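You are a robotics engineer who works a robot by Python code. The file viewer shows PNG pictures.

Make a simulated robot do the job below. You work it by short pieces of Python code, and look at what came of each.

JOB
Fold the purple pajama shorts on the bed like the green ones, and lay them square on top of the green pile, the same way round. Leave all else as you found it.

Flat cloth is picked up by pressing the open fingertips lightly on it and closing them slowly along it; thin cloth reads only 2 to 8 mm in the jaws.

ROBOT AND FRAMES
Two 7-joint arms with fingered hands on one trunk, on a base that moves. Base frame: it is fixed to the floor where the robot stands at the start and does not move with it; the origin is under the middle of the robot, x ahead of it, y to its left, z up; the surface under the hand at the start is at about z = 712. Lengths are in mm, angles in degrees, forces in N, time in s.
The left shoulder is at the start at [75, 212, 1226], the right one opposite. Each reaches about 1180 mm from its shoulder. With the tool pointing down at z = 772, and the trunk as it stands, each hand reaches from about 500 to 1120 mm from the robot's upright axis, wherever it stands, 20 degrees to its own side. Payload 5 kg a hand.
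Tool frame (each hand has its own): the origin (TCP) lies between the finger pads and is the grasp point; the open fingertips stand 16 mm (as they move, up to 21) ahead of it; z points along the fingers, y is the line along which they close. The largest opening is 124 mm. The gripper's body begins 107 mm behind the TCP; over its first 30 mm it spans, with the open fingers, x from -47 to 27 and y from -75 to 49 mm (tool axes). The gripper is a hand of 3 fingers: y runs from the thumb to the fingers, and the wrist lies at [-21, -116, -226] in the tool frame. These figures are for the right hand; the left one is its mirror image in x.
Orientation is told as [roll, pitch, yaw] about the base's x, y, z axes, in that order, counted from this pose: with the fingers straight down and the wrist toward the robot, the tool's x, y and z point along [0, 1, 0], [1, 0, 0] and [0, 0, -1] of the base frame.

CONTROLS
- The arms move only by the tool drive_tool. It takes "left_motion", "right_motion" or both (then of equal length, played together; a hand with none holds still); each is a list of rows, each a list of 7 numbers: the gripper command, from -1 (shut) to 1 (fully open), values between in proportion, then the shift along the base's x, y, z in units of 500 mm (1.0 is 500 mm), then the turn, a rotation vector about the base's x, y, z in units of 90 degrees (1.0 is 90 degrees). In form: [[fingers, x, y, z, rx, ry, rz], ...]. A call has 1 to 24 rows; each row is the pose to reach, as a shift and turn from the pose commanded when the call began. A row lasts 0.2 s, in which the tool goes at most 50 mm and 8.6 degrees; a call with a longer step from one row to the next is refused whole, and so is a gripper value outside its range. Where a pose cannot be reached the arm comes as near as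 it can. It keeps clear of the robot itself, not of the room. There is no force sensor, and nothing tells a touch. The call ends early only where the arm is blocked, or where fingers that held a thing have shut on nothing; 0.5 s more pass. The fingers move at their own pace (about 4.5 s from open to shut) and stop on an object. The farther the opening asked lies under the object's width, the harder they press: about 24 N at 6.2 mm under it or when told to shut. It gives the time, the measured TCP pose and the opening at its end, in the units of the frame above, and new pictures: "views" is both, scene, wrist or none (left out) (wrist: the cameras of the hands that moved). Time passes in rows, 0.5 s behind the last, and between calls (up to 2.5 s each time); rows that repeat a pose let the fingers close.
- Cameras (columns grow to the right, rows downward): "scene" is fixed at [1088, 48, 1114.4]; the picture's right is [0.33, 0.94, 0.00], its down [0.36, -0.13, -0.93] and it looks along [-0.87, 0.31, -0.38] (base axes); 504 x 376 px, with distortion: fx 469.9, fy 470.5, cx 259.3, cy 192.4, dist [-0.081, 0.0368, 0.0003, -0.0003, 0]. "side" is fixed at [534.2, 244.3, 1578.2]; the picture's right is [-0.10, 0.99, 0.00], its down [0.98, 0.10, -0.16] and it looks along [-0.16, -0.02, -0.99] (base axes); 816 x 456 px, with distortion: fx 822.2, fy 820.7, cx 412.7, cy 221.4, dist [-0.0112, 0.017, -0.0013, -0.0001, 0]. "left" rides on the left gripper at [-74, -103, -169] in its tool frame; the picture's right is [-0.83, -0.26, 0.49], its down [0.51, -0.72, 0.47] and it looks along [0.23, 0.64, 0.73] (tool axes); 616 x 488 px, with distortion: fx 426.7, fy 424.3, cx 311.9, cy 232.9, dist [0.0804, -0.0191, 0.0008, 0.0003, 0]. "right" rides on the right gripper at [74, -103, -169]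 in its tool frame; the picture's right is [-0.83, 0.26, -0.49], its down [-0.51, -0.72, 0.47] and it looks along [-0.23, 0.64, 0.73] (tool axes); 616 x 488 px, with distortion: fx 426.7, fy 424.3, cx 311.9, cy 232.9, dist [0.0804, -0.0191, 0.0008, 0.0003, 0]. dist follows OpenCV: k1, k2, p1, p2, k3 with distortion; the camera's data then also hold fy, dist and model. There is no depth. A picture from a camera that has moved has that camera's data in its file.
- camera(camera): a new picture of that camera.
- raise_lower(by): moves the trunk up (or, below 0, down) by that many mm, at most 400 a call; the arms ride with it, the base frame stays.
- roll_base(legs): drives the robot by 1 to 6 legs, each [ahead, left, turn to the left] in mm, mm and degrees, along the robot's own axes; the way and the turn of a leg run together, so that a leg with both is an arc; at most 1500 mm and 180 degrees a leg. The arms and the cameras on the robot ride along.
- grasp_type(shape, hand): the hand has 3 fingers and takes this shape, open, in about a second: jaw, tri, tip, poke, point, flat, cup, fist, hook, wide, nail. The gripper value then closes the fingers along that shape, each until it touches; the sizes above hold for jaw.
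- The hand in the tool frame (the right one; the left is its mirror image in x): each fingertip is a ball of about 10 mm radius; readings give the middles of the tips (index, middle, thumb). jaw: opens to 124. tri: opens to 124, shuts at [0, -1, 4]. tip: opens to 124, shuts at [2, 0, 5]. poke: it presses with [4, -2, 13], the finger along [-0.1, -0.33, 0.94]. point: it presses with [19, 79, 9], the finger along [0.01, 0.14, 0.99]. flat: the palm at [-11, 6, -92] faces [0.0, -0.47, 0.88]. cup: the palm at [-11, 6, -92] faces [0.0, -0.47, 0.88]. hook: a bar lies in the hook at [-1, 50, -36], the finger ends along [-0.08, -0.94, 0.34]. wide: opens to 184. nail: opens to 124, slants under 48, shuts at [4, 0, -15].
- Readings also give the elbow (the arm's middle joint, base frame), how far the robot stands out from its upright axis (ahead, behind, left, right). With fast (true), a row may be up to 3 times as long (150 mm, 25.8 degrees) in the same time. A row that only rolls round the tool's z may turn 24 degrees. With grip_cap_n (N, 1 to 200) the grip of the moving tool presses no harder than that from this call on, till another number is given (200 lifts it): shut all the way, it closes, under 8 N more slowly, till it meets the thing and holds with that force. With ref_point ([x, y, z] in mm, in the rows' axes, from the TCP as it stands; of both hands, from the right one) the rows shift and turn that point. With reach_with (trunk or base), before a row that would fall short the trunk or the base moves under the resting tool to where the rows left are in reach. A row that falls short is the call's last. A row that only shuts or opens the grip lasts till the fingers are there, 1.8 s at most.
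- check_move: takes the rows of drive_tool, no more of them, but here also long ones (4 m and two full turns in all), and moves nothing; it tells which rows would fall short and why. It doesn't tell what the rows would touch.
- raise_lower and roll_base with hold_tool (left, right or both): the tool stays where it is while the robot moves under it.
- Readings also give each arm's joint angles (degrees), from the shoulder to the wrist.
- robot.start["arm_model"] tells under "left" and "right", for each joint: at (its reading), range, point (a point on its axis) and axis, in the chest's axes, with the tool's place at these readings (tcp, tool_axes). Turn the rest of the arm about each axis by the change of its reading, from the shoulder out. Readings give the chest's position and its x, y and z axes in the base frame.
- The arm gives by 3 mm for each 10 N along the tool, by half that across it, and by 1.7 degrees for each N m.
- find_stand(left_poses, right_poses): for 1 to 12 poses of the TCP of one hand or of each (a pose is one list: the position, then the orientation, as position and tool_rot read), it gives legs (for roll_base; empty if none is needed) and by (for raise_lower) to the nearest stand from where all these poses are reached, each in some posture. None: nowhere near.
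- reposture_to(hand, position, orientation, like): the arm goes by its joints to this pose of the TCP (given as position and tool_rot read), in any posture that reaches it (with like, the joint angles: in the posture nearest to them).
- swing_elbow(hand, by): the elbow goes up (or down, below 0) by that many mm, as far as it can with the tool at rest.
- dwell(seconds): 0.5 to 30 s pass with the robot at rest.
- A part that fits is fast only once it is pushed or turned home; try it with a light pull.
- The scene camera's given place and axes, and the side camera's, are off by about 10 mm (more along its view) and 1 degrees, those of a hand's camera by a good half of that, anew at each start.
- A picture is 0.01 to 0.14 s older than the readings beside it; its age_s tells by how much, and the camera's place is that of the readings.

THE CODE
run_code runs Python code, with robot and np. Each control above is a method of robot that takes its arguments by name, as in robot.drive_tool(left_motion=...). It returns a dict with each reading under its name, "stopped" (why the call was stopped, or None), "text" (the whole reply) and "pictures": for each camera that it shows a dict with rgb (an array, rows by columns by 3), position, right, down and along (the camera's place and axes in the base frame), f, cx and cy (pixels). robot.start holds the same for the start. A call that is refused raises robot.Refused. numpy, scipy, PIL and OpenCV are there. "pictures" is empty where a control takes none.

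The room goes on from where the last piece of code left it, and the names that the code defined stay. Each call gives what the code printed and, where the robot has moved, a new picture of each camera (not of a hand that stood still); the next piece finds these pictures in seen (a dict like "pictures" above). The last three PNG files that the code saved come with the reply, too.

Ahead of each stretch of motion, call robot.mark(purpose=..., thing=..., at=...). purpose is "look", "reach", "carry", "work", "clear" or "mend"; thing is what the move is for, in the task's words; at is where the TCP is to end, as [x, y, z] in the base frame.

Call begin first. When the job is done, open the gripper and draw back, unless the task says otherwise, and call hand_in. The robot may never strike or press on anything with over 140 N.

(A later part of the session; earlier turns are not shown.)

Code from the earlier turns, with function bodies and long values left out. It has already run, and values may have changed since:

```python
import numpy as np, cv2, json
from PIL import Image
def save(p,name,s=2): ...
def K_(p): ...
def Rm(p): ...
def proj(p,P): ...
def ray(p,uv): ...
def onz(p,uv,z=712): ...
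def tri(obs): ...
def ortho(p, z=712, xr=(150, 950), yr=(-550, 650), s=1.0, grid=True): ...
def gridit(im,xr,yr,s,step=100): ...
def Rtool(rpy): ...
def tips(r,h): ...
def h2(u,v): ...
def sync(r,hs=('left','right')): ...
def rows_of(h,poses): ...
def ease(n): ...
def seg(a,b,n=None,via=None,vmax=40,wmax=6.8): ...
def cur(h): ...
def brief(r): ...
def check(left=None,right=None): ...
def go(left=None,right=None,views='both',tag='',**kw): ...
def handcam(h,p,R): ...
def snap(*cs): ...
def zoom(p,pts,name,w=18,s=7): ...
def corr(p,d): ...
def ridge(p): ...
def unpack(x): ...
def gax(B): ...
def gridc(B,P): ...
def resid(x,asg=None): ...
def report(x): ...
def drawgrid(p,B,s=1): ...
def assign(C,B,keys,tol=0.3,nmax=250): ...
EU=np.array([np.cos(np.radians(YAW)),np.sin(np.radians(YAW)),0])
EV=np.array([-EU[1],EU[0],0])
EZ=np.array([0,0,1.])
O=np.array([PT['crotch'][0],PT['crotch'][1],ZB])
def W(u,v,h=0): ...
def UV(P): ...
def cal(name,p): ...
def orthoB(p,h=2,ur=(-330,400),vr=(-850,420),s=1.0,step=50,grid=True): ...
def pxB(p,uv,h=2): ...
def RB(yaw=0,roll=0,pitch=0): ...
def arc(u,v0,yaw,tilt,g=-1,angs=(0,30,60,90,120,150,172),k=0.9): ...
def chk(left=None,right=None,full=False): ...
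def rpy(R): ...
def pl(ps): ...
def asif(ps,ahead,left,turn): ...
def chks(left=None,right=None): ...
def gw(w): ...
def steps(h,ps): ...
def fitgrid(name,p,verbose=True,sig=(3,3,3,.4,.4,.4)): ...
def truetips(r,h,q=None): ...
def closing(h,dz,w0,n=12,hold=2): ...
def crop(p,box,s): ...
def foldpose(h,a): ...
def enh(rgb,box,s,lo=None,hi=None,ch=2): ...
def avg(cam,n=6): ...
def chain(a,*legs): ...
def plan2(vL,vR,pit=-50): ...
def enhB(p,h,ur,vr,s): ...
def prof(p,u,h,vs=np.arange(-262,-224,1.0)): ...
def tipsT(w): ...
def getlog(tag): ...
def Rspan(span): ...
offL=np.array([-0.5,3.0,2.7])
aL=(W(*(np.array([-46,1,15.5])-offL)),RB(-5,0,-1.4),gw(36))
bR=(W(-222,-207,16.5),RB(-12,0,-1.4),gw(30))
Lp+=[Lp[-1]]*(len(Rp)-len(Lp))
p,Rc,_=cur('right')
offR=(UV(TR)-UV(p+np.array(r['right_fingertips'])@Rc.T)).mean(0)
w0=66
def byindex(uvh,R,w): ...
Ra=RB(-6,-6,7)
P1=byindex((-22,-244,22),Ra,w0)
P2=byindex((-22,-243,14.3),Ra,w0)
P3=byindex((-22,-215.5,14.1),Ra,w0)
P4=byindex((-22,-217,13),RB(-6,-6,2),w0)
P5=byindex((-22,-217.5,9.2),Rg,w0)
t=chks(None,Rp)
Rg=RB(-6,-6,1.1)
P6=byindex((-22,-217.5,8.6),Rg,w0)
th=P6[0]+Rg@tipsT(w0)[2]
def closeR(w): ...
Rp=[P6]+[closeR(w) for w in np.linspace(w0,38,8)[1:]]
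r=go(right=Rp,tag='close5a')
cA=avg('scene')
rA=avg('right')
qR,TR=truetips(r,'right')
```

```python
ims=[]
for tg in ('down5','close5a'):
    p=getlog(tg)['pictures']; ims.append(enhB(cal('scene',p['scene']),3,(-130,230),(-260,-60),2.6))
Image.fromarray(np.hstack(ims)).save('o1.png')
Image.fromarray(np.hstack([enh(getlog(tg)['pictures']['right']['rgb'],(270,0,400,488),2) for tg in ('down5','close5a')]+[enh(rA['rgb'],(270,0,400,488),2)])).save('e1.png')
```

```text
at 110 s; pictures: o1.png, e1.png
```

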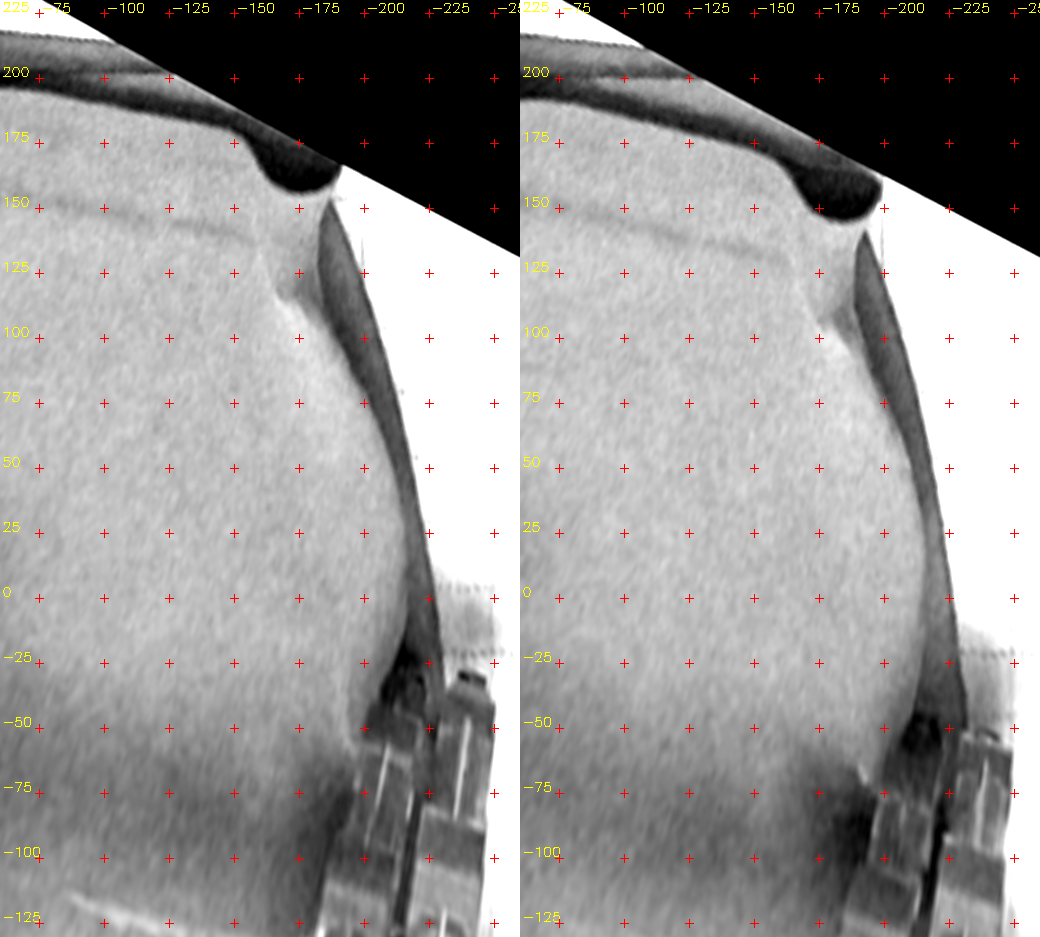

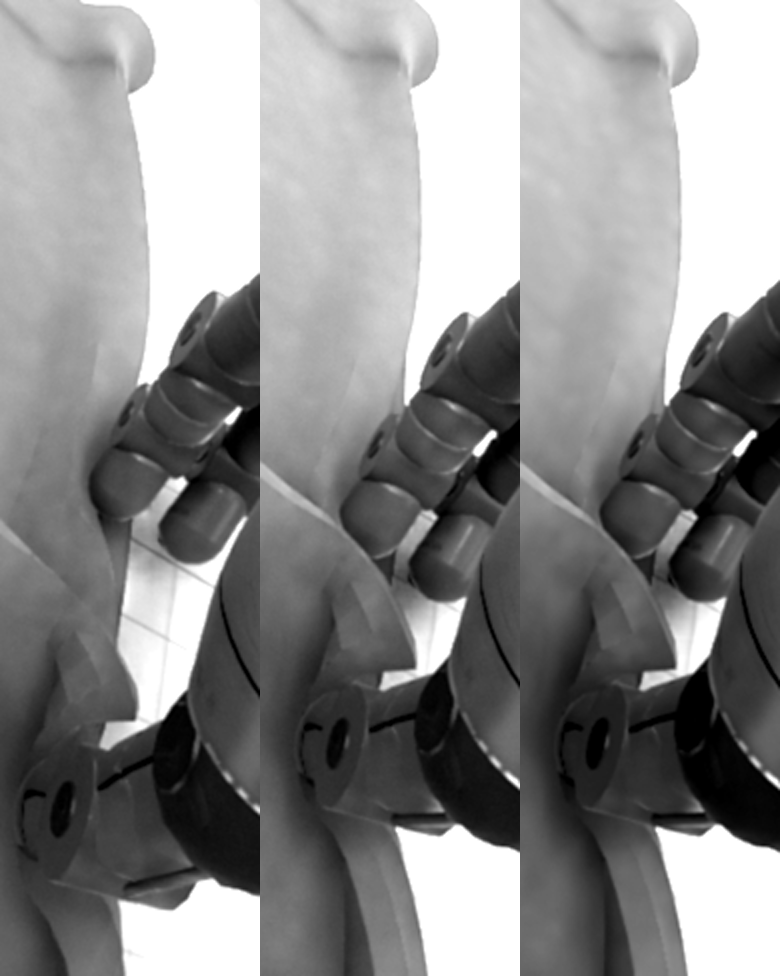

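```python
Rp=[closeR(w) for w in np.linspace(38,68,7)[1:]]
w0=68
Rg=RB(-6,-6,3.0); P7=byindex((-20,-216.5,8.0),Rg,w0); print((UV(P7[0]+tipsT(w0)@Rg.T)+offR).round(1))
Rp+=chain(Rp[-1],(P7,2))
robot.mark(purpose="mend",thing="purple pajama shorts, lower half's edge",at=list(P7[0]))
r=go(right=Rp,tag='down6'); print(r['right_fingertips'])
cA=avg('scene'); rA=avg('right'); r['pictures']['right']=rA; qR,TR=truetips(r,'right')
Image.fromarray(np.hstack([crop(cA,(0,220,130,366),5),crop(rA,(250,190,432,436),3)[:730]])).save('c1.png')
```

```text
[[ -20.  -216.5    8. ]
 [ -22.6 -241.2   10.4]
 [-108.6 -215.6   14.1]]
t 112.5 stopped None
left [442.5, 199.0, 747.0] [0.2, -1.6, 5.8] w 29.5 cmd [442.8 201.3 742.7] q [52.1, 44.4, -28.2, 100.4, 34.1, -64.6, 25.5] el [-108.0, 313.1, 915.1]
right [463.4, -15.8, 747.1] [-6.2, 2.0, 4.6] w 56.8 cmd [463.3 -14.2 744. ] q [73.1, 8.7, -61.4, 89.2, 9.2, -93.7, 61.0] el [206.1, -430.8, 899.0]
base [-254.5, -257.6, 10.2] chest [-200.1, -247.0, 1235.2]
[[7.4, 34.5, 3.1], [-14.5, 38.0, 3.8], [0.1, -34.9, 3.1]]
right n 400 d [ 1.78  0.35  1.76 -0.28 -0.16 -0.05] med 0.1
right told [[-30.9, -215.9, 12.1], [-29.7, -238.0, 13.7], [-100.6, -215.6, 15.3]] 
   true [[-28.8, -218.1, 12.5], [-27.6, -240.2, 14.1], [-98.5, -218.0, 15.3]]
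at 113 s; pictures: scene, right, side, c1.png
```

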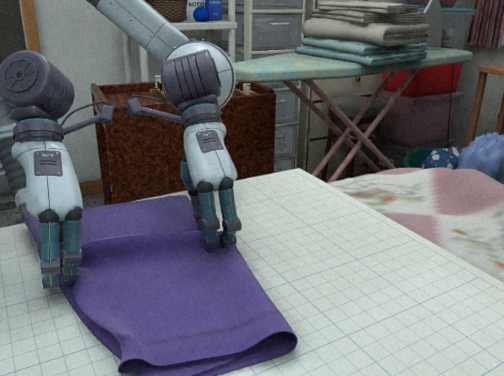

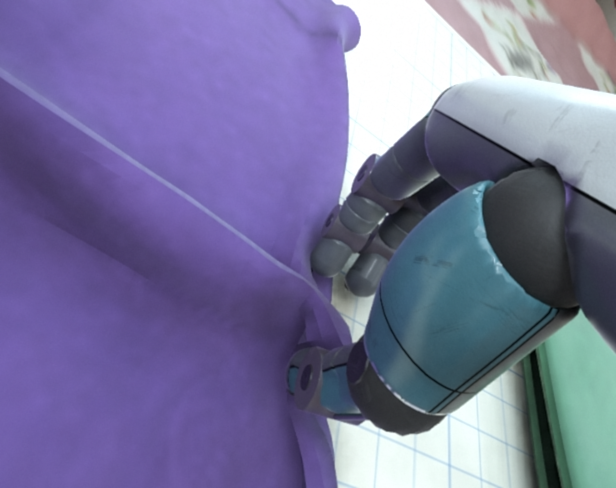

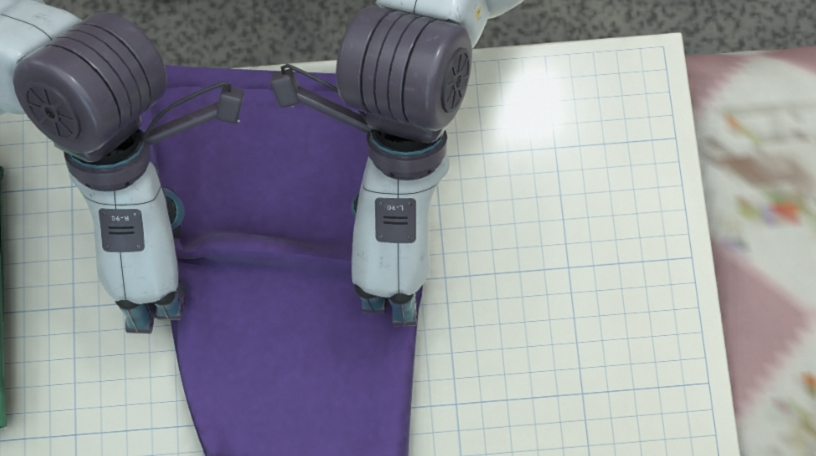

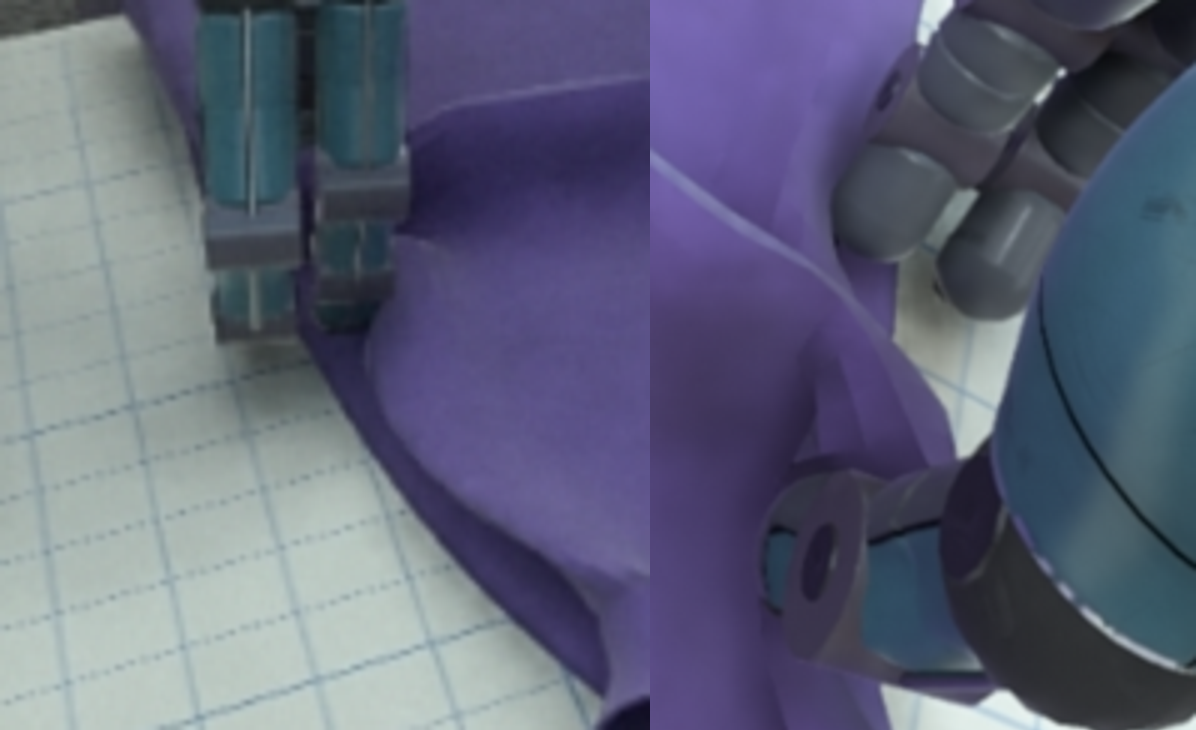

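```python
r2=robot.camera(camera='right'); print({k:v for k,v in r2.items() if k not in('pictures','text')})
cA=avg('scene'); sA=avg('side'); rA=avg('right'); qR=fitgrid('right',rA)
ims=[]
for p in (getlog('down5')['pictures']['scene'],getlog('close5a')['pictures']['scene'],cA):
    ims.append(enhB(cal('scene',p),3,(-130,230),(-260,-90),2.6))
Image.fromarray(np.hstack(ims)).save('o1.png')
Image.fromarray(np.hstack([crop(cA,(20,240,110,330),8),crop(rA,(280,215,400,335),6)])).save('c1.png')
Image.fromarray(enhB(cal('side',sA),3,(-290,140),(-320,50),2.2)).save('o2.png')
```

```text
{'stopped': None, 'taken': ''}
right n 400 d [ 1.83  0.46  1.83 -0.29 -0.16 -0.04] med 0.09
at 113 s; pictures: o1.png, c1.png, o2.png
```

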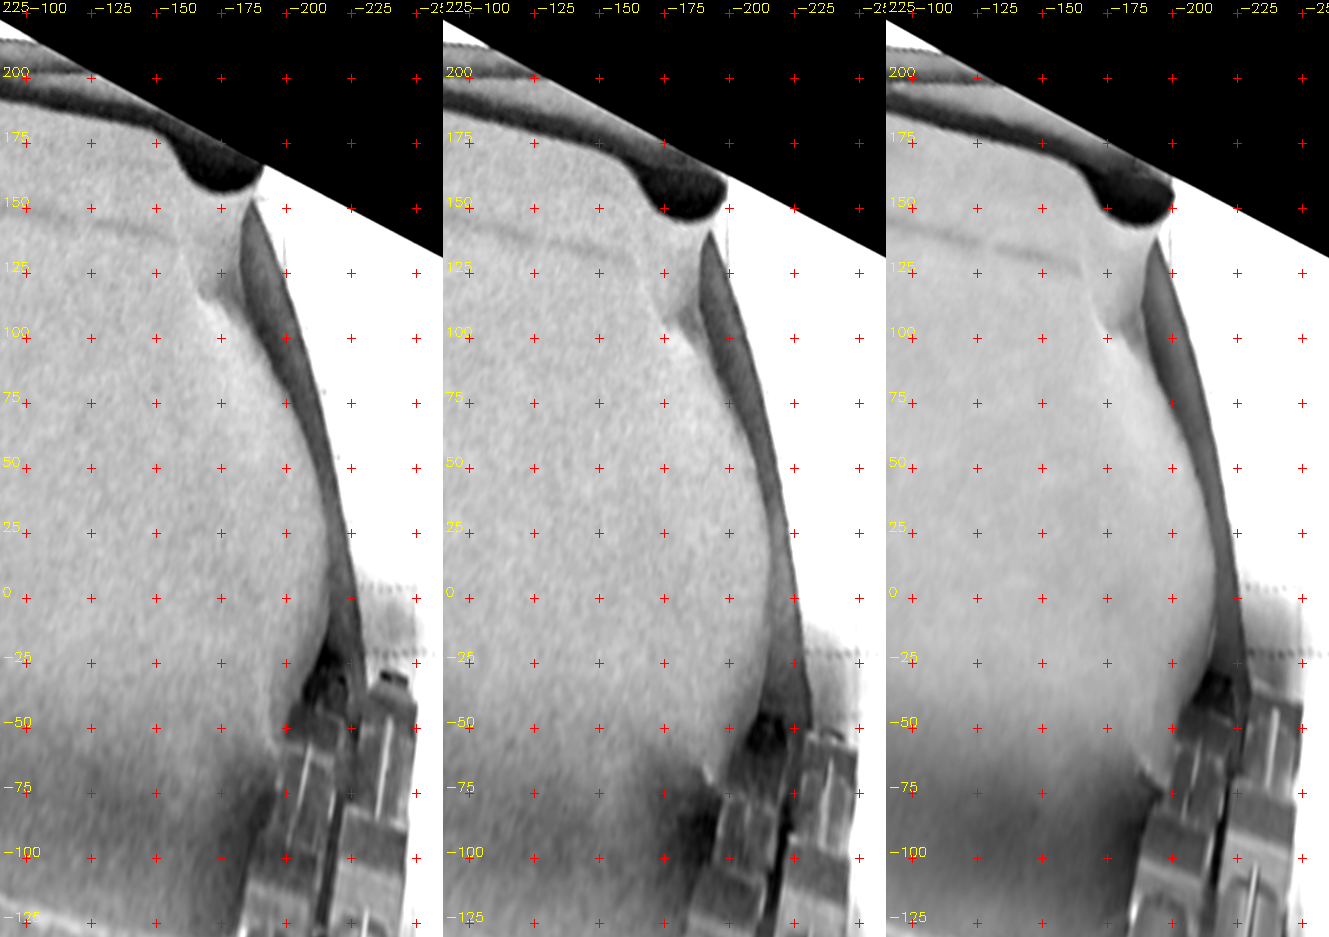

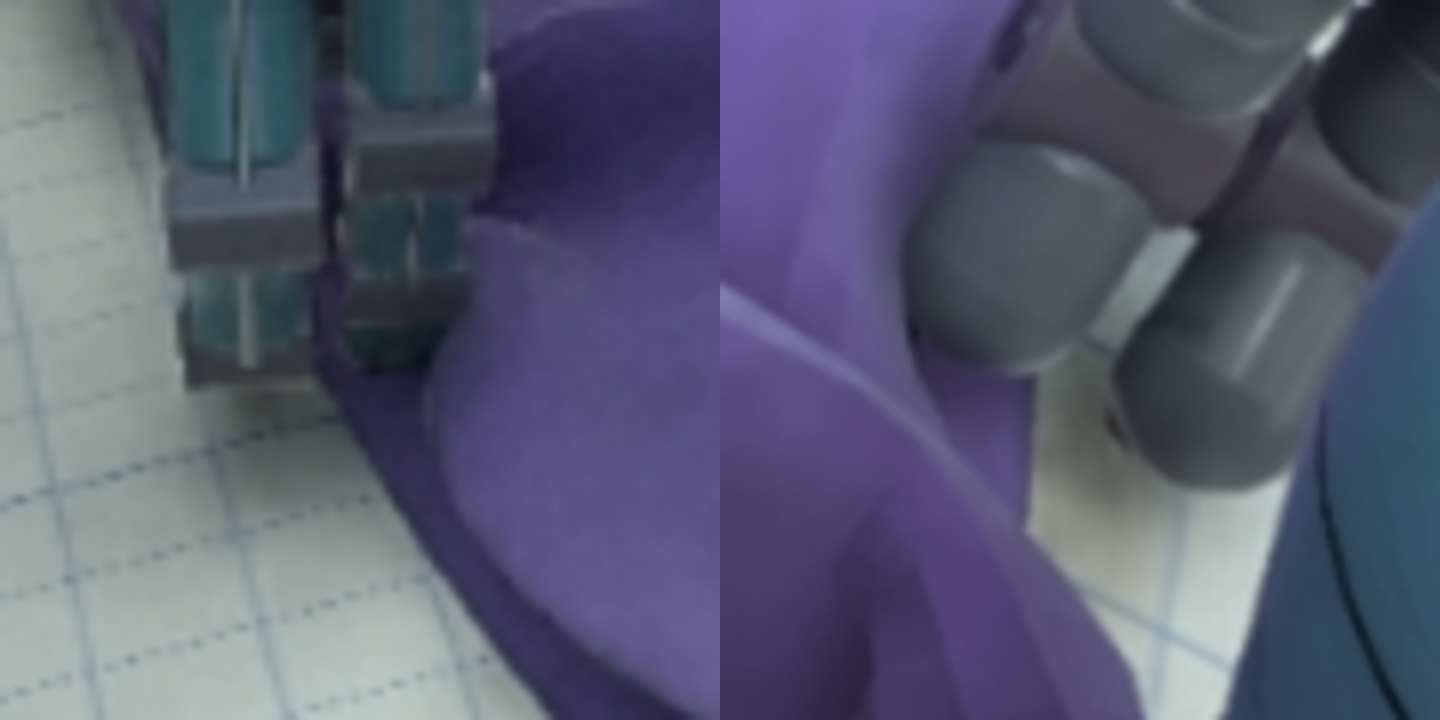

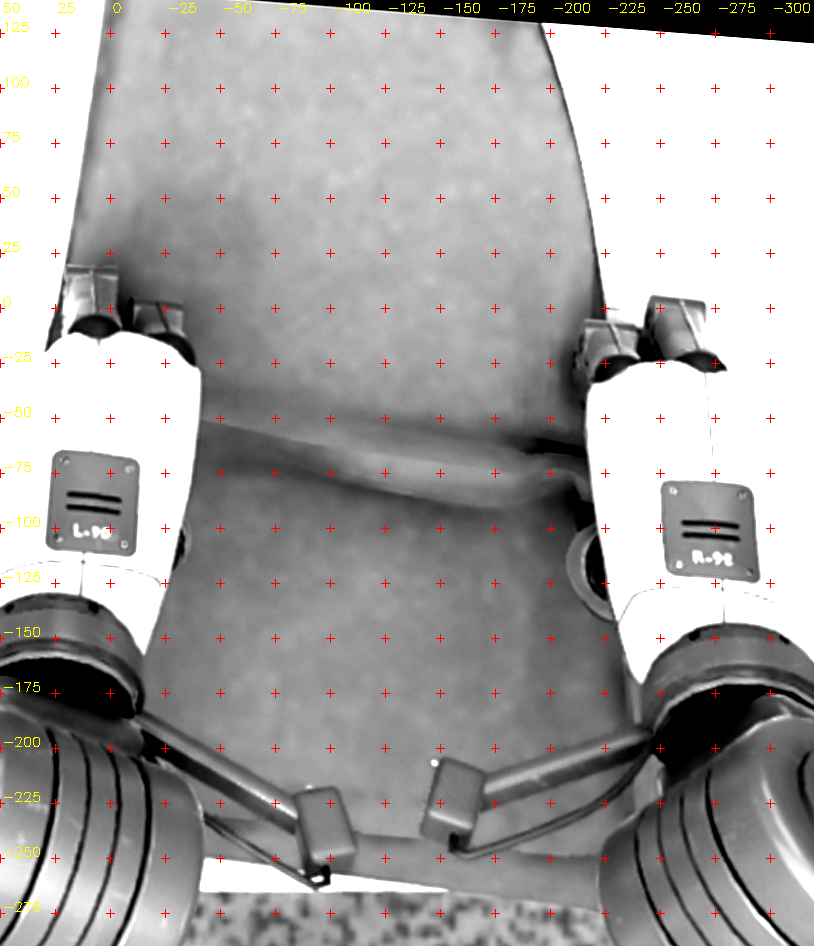

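```python
ps={c:avg(c,4) for c in ('scene','side','left','right')}
Image.fromarray(crop(ps['scene'],(0,0,504,376),2)).save('a_scene.png')
Image.fromarray(np.hstack([ps['left']['rgb'],ps['right']['rgb']])).save('a_w.png')
Image.fromarray(ps['side']['rgb']).save('a_side.png')
print(UV(cur('left')[0]),UV(cur('right')[0]))
```

```text
[[-45.5  -2.   12.8]] [[ -65.56057819 -217.62570038   14.07874961]]
at 113 s; pictures: a_scene.png, a_w.png, a_side.png
```

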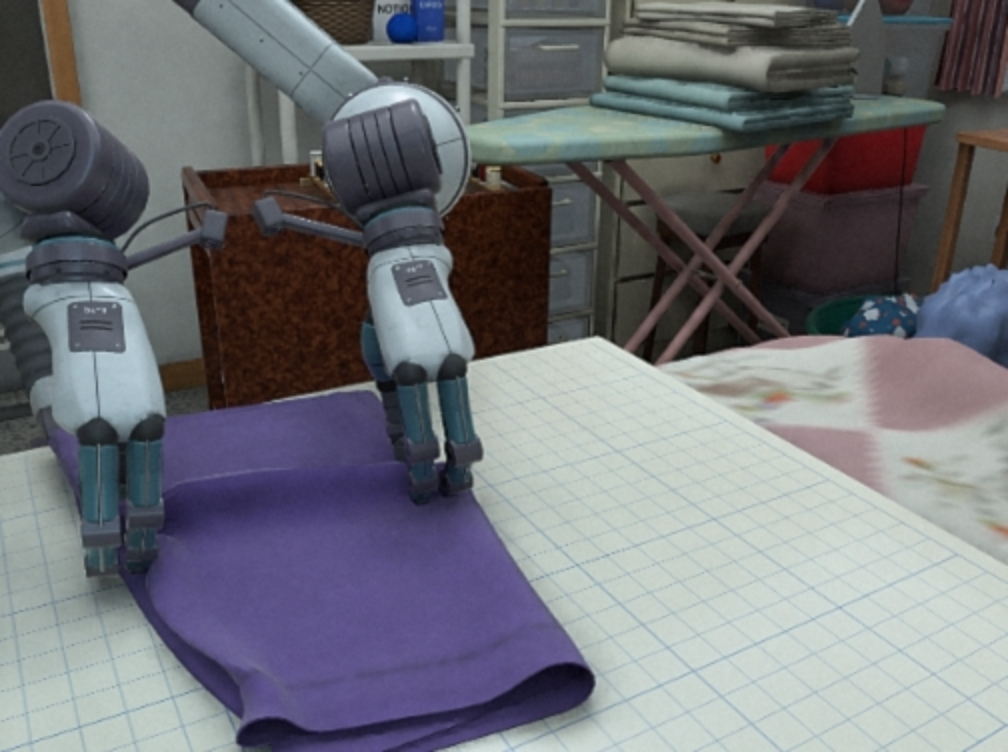

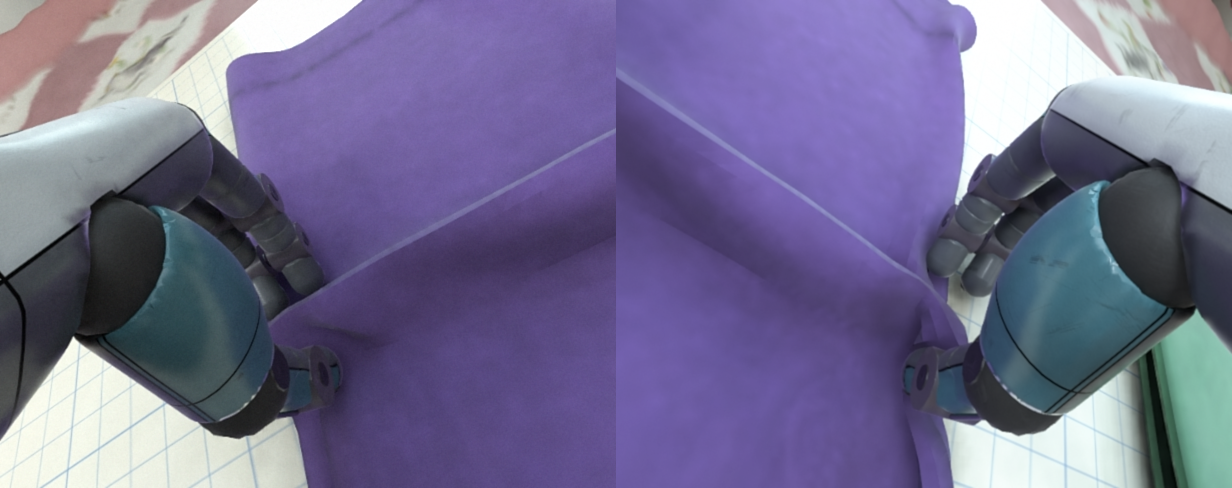

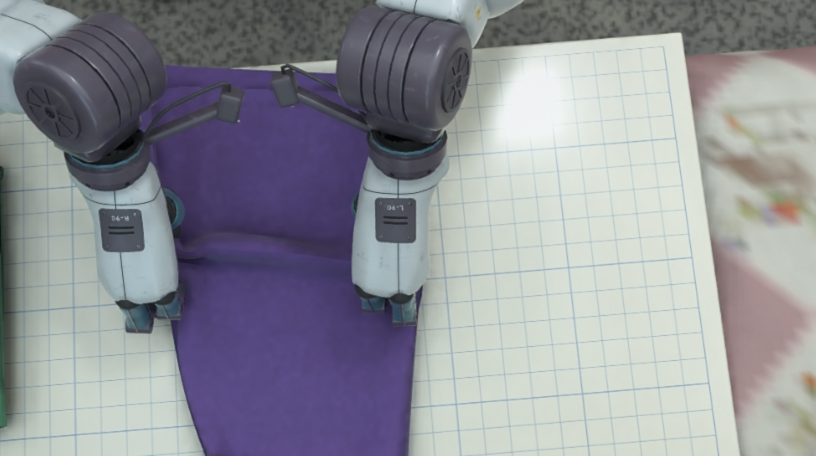

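```python
pL,RL,gL=cur('left'); pR,RR,gR=cur('right')
L=[]
for i,w in enumerate([26,22,18,14,10,6,2,0,0]):
    we=max(w,8); L.append((pL-EU*(29-we)/2,RL,gw(w) if w>0 else -1))
Rh=RB(-6,0,-1.4)
R_=chain(cur('right'),((pR+EZ*14,RR,gw(62)),2),((W(-72,-195,48),Rh,gw(96)),6))
print(steps('left',L),steps('right',R_),chks(L,R_+[R_[-1]]))
robot.mark(purpose='mend',thing='purple pajama shorts: grip both halves at the cross-fold line',at=L[-1][0].tolist())
r=go(L,R_,tag='Lclose5')
Image.fromarray(np.hstack([r['pictures']['left']['rgb'],r['pictures']['right']['rgb']])).save('a_w.png')
```

```text
(np.float64(2.0), np.float64(0.0)) (np.float64(7.0), np.float64(1.2)) every row is in reach
t 115.4 stopped None
left [432.5, 197.8, 746.1] [0.2, -1.6, 5.8] w 12.5 cmd [432.4 199.4 742.7] q [50.8, 45.2, -27.7, 101.9, 33.9, -64.6, 26.2] el [-117.1, 315.9, 915.9]
right [452.9, 5.8, 778.7] [0.3, -1.3, 4.7] w 96.5 cmd [452.8   6.8 777.9] q [72.1, 9.2, -60.2, 94.3, 7.9, -92.0, 64.6] el [201.9, -435.9, 894.9]
base [-254.5, -257.6, 10.2] chest [-199.5, -246.9, 1235.5]
at 115 s; pictures: scene, right, left, side, a_w.png
```

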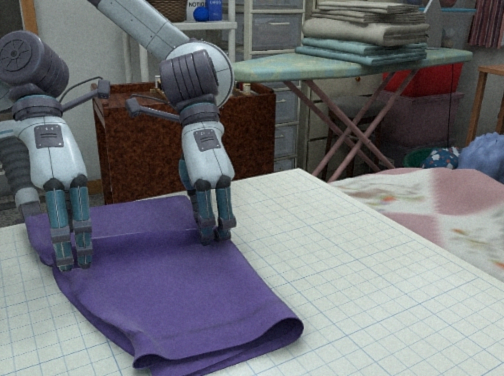

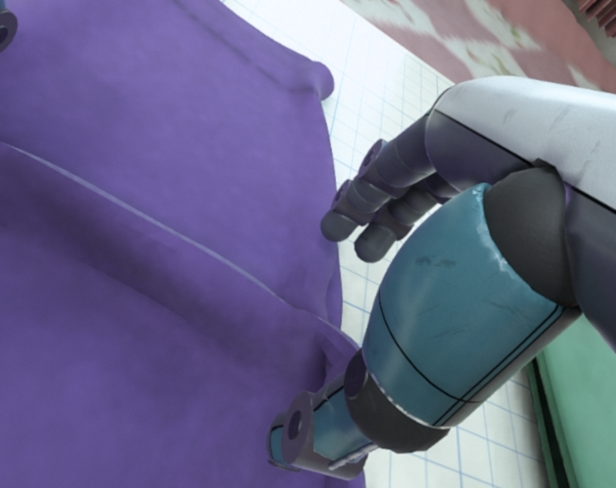

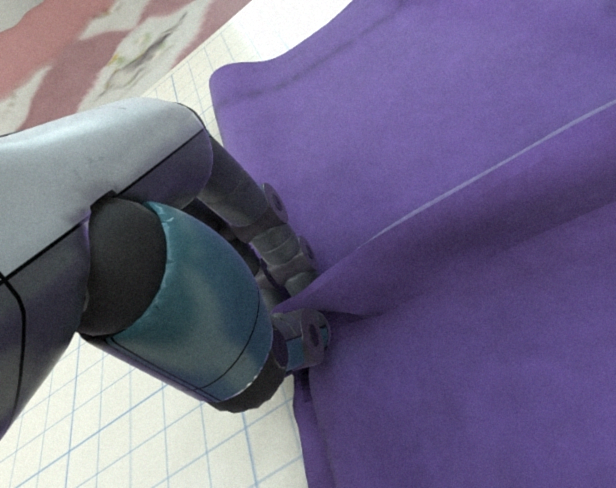

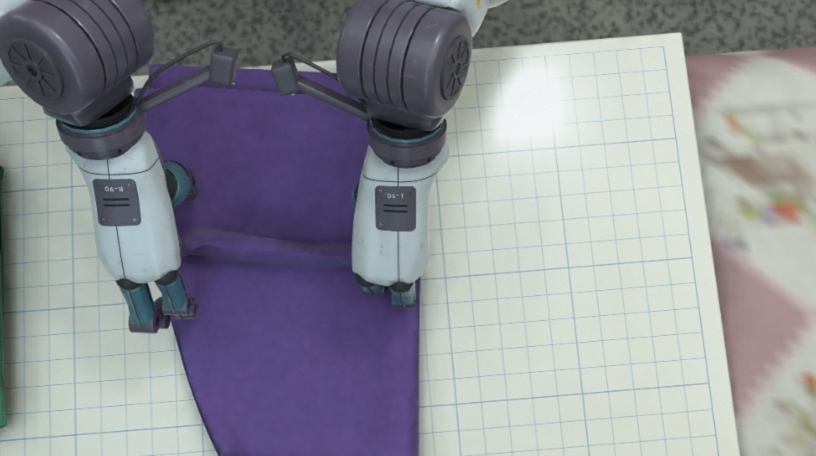

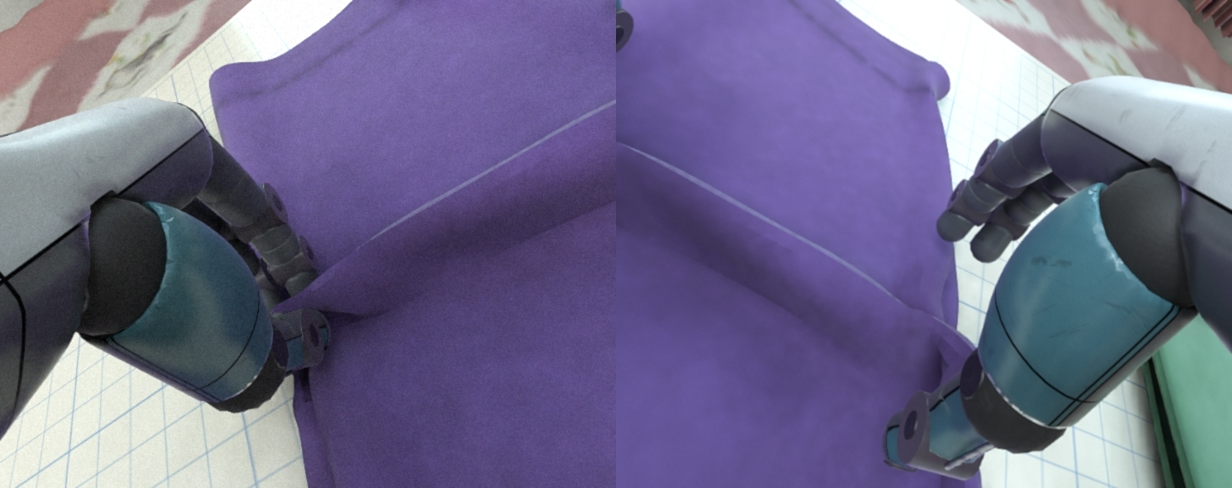

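```python
before={c:avg(c,4) for c in ('scene','side','right')}
pL,RL,gL=cur('left')
L=seg(cur('left'),(pL+EZ*100-EV*6,RL,-1),n=7)
print(steps('left',L),chks(L))
robot.mark(purpose='work',thing='purple pajama shorts: raise the cross-fold line',at=L[-1][0].tolist())
r=go(L,None,tag='Llift5',views=None)
ps={c:avg(c,4) for c in ('scene','side','left','right')}
Image.fromarray(crop(ps['scene'],(0,80,380,376),3)).save('a_scene.png')
Image.fromarray(np.hstack([before['right']['rgb'],ps['right']['rgb']])).save('a_w.png')
```

```text
(np.float64(17.8), np.float64(0.0)) every row is in reach
t 117.2 stopped None
left [433.3, 192.2, 845.1] [0.3, -1.5, 5.9] w 5.5 cmd [433.6 193.5 842.7] q [56.8, 47.3, -26.4, 107.8, 38.5, -74.3, 27.7] el [-94.2, 334.2, 946.0]
right [453.0, 5.9, 778.5] [0.3, -1.3, 4.7] w 97.0 cmd [452.8   6.8 777.9] q [72.1, 9.2, -60.2, 94.3, 7.9, -92.0, 64.5] el [201.9, -435.9, 894.9]
base [-254.6, -257.6, 10.2] chest [-199.4, -246.7, 1235.3]
at 117 s; pictures: scene, left, side, a_scene.png, a_w.png
```

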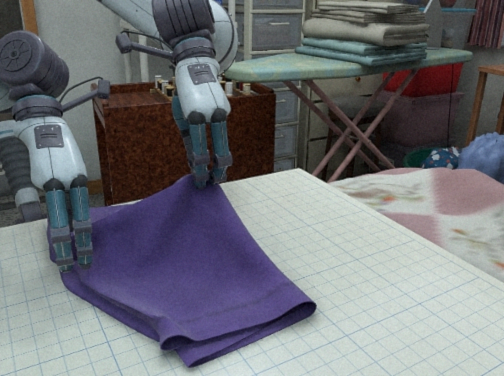

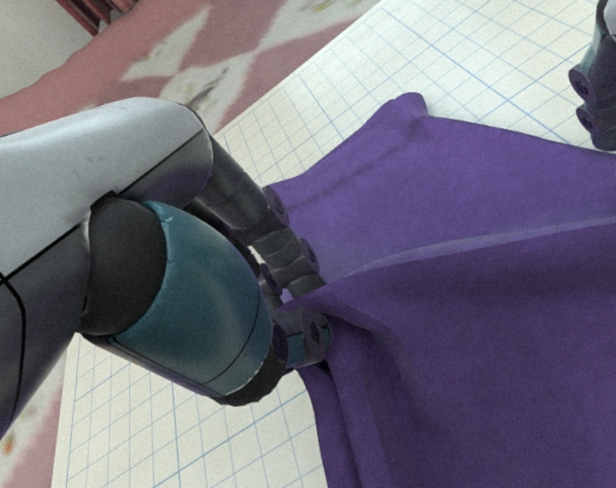

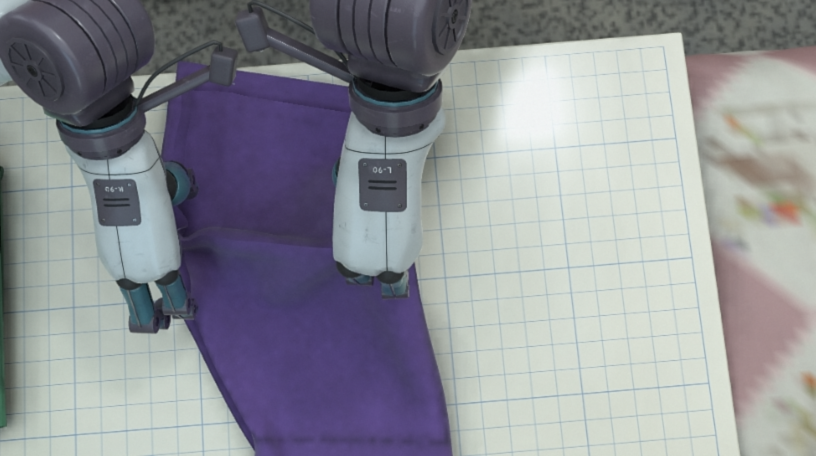

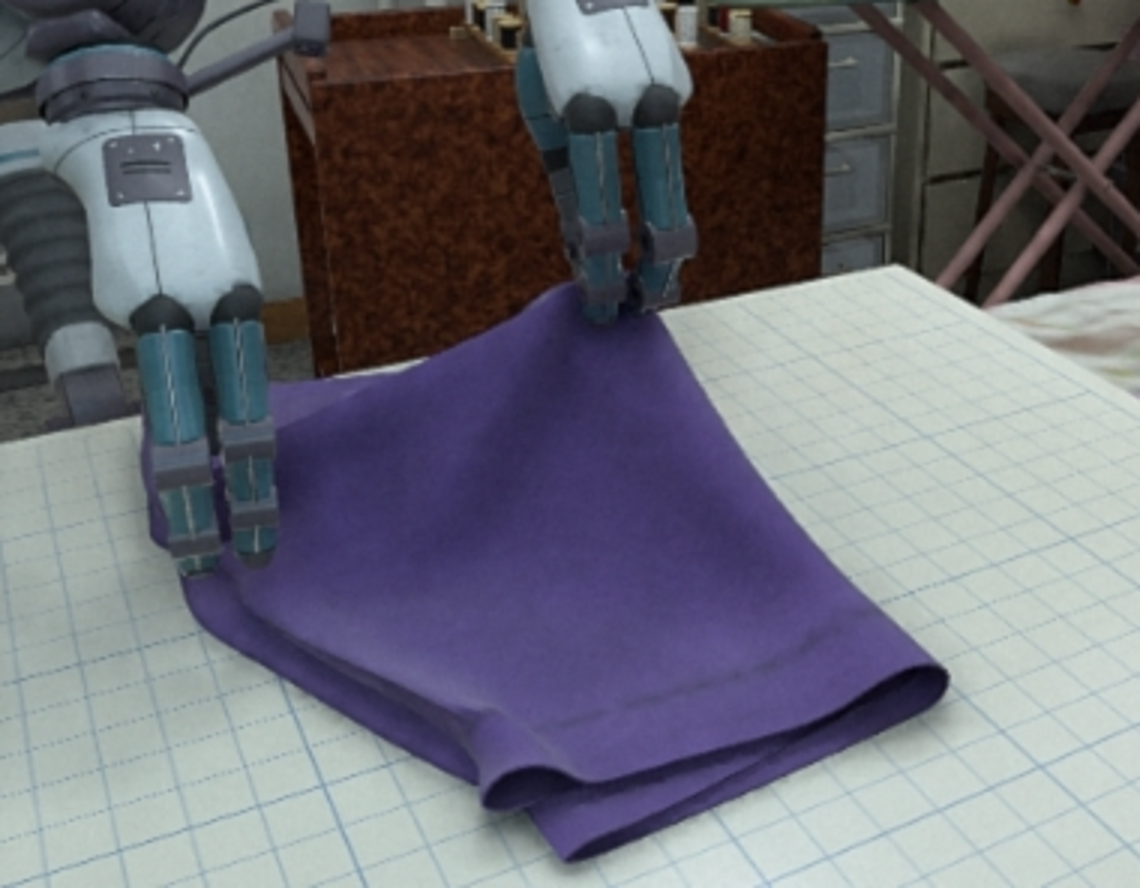

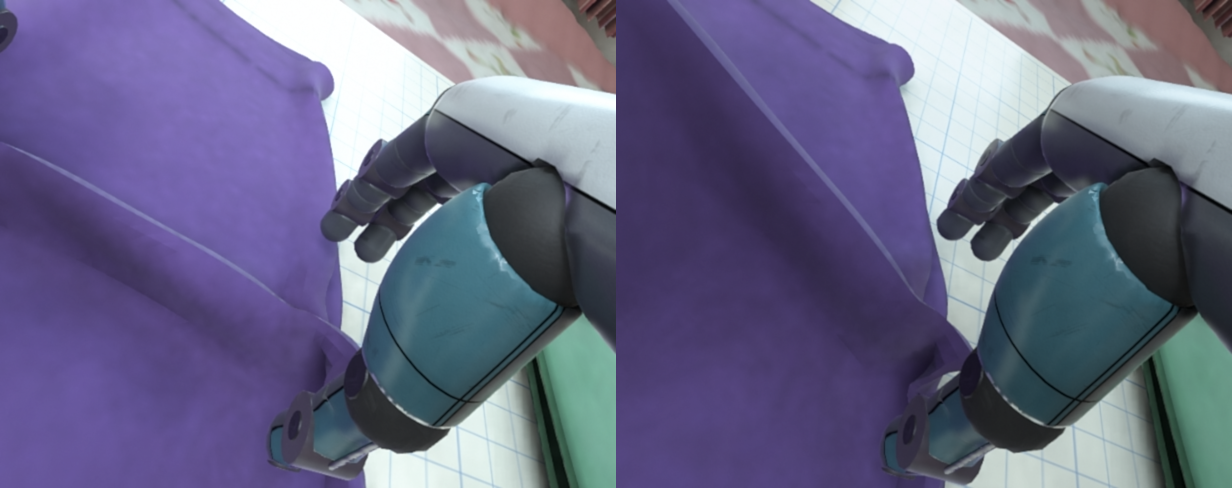

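```python
after=ps
ur=(-300,260); vr=(-320,100)
a=[orthoB(cal('side',x['side']),h=2,ur=ur,vr=vr,s=1.3,step=50) for x in (before,after)]
b=[orthoB(cal('scene',x['scene']),h=2,ur=ur,vr=vr,s=1.3,step=50) for x in (before,after)]
Image.fromarray(np.hstack(a)).save('a_side.png'); Image.fromarray(np.hstack(b)).save('a_scene.png')
def stretch(im,lo=20,hi=170):
    return np.clip((im.astype(np.float32)-lo)/(hi-lo)*255,0,255).astype(np.uint8)
Image.fromarray(np.hstack([stretch(crop(after['right'],(220,220,400,488),4)),stretch(crop(after['left'],(230,220,410,488),4))])).save('a_w.png')
```

```text
at 117 s; pictures: a_side.png, a_scene.png, a_w.png
```

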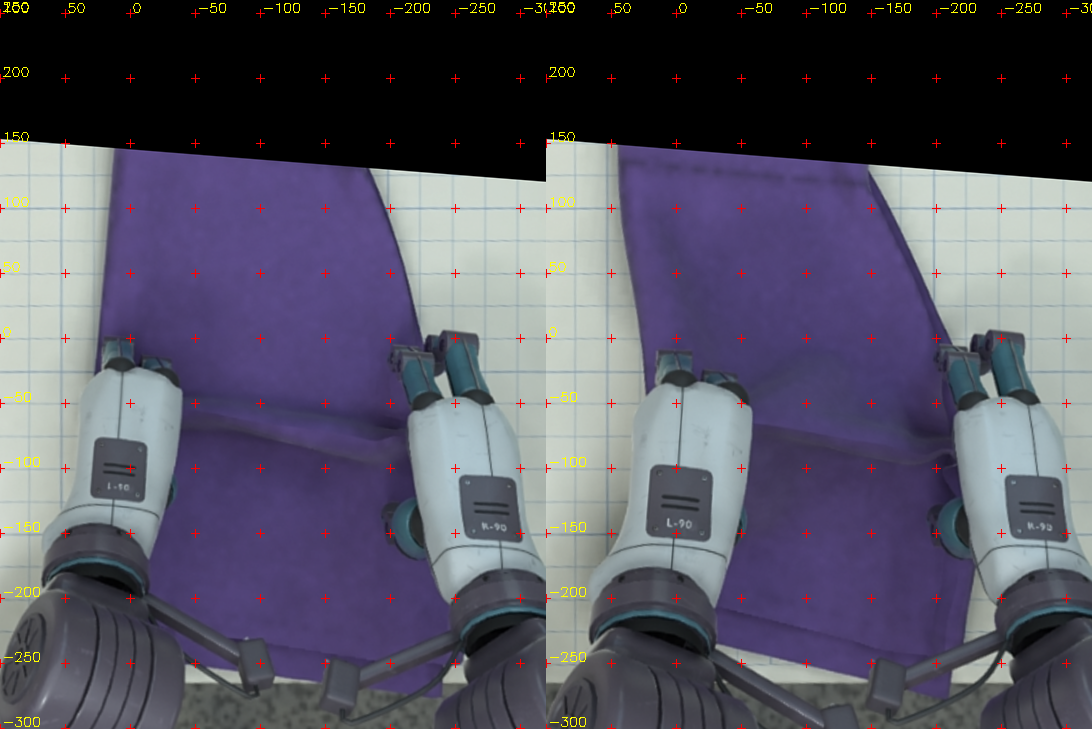

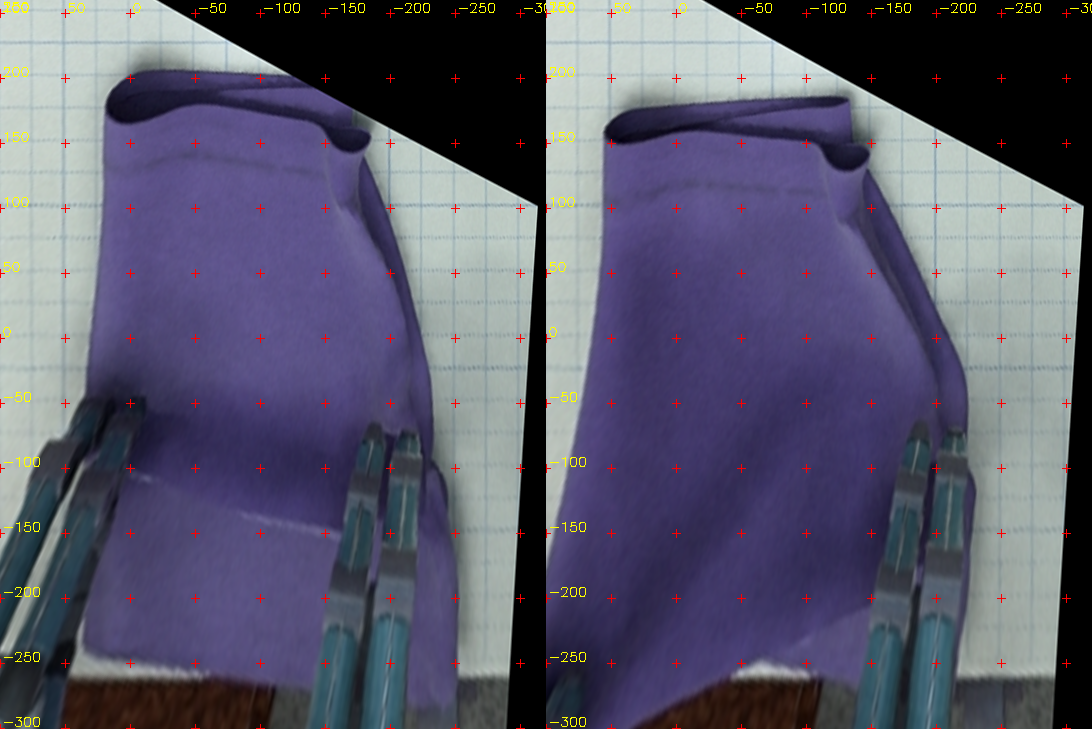

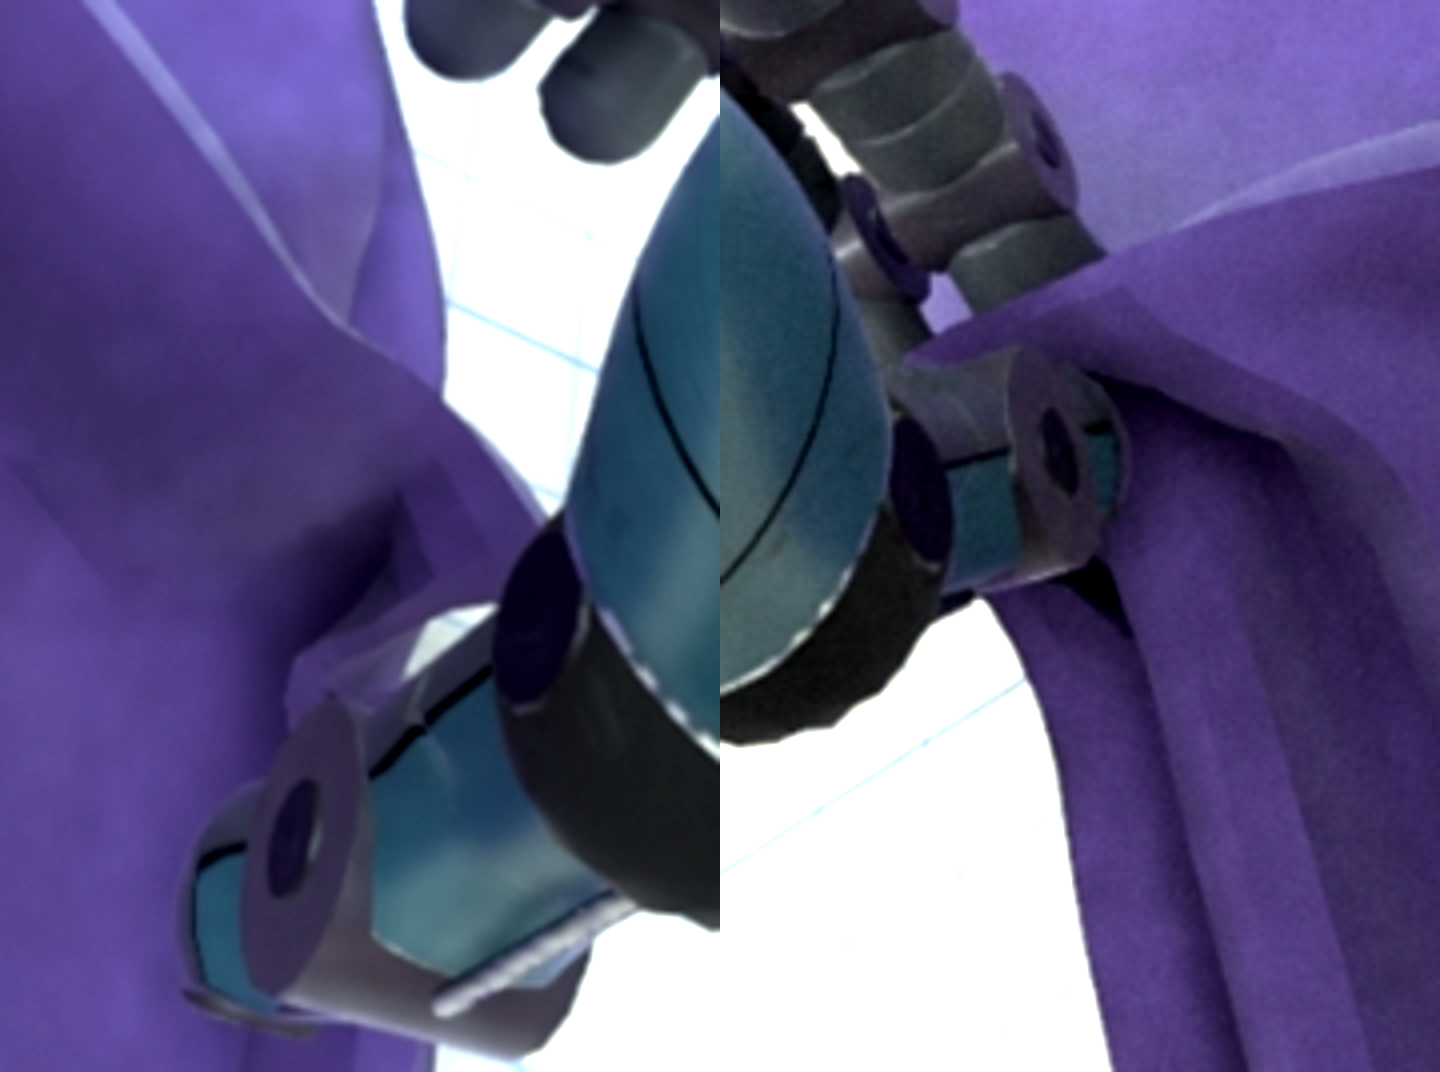

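```python
pL,RL,gL=cur('left')
L=seg(cur('left'),(W(-58,-16,172),RL,-1),n=6)
R_=seg(cur('right'),(W(-80,-172,52),RB(-7,20,-1.4),gw(96)),n=6)
print(steps('left',L),steps('right',R_)); t=chks(L,R_); print(t)
print(robot.start['arm_model']['right'])
```

```text
(np.float64(12.2), np.float64(0.0)) (np.float64(5.0), np.float64(4.1))
every row is in reach
{'at': [77.04, 35.72, -67.19, 128.06, 24.69, -97.64, 73.42], 'range': [[-66.0, 170.0], [-23.0, 147.0], [-147.0, 147.0], [2.0, 144.0], [-164.0, 164.0], [-115.0, 115.0], [-172.0, 172.0]], 'point': [[20.0, -128.0, 0.0], [20.0, -211.7, 0.0], [133.6, -295.5, -26.1], [420.5, -464.1, -77.9], [455.5, -329.9, -32.9], [453.6, -44.9, 61.6], [503.4, -44.6, 38.5]], 'axis': [[0.0, -1.0, 0.0], [-0.2243, 0.0, -0.9745], [0.7912, -0.5838, -0.1821], [-0.0138, -0.3148, 0.9491], [-0.0064, 0.9492, 0.3148], [0.4051, -0.2853, 0.8686], [0.907, 0.0058, -0.4211]], 'slides': [False, False, False, False, False, False, False], 'tcp': [661.8, -22.1, -82.7], 'tool_axes': [[-0.0052, 1.0, 0.0025], [0.8821, 0.0034, 0.471], [0.471, 0.0046, -0.8821]]}
at 117 s; pictures: scene, side
```

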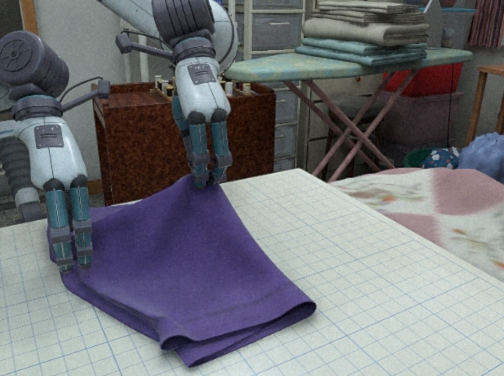

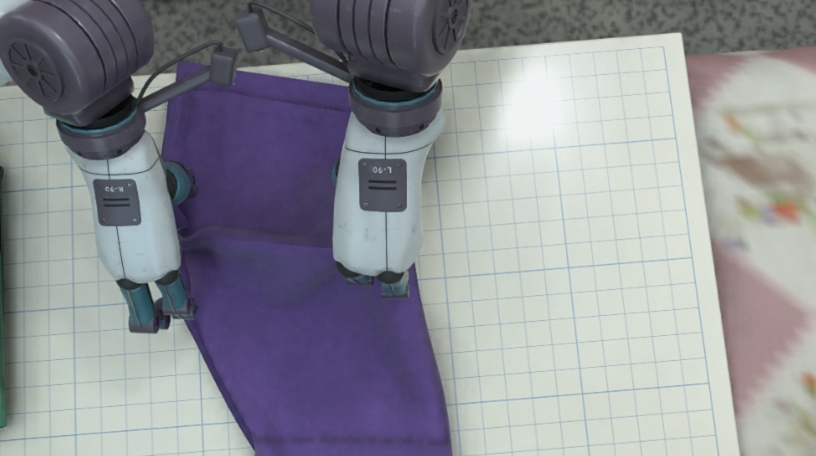

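```python
robot.mark(purpose='reach',thing='purple pajama shorts: outer end of the cross-fold line',at=R_[-1][0].tolist())
prev=after
r=go(L,R_,tag='Llift6',views=None)
ps={c:avg(c,4) for c in ('scene','side','left','right')}
Image.fromarray(crop(ps['scene'],(0,60,380,376),3)).save('a_scene.png')
a=[orthoB(cal('side',ps['side']),h=2,ur=ur,vr=vr,s=1.3,step=50),orthoB(cal('scene',ps['scene']),h=2,ur=ur,vr=vr,s=1.3,step=50)]
Image.fromarray(np.hstack(a)).save('a_side.png')
```

```text
t 119.7 stopped None
left [432.9, 183.9, 904.0] [0.3, -1.5, 5.8] w 5.0 cmd [433.1 185.2 901.9] q [61.2, 47.5, -25.5, 110.5, 41.0, -80.5, 28.4] el [-75.0, 339.0, 962.1]
right [440.7, 25.6, 782.7] [20.1, 0.8, 3.8] w 97.0 cmd [440.6  27.9 781.9] q [65.3, 12.0, -53.2, 99.2, 12.7, -78.7, 70.6] el [166.1, -467.9, 860.9]
base [-254.6, -257.6, 10.2] chest [-199.2, -246.6, 1235.1]
at 120 s; pictures: scene, right, left, side, a_scene.png, a_side.png
```

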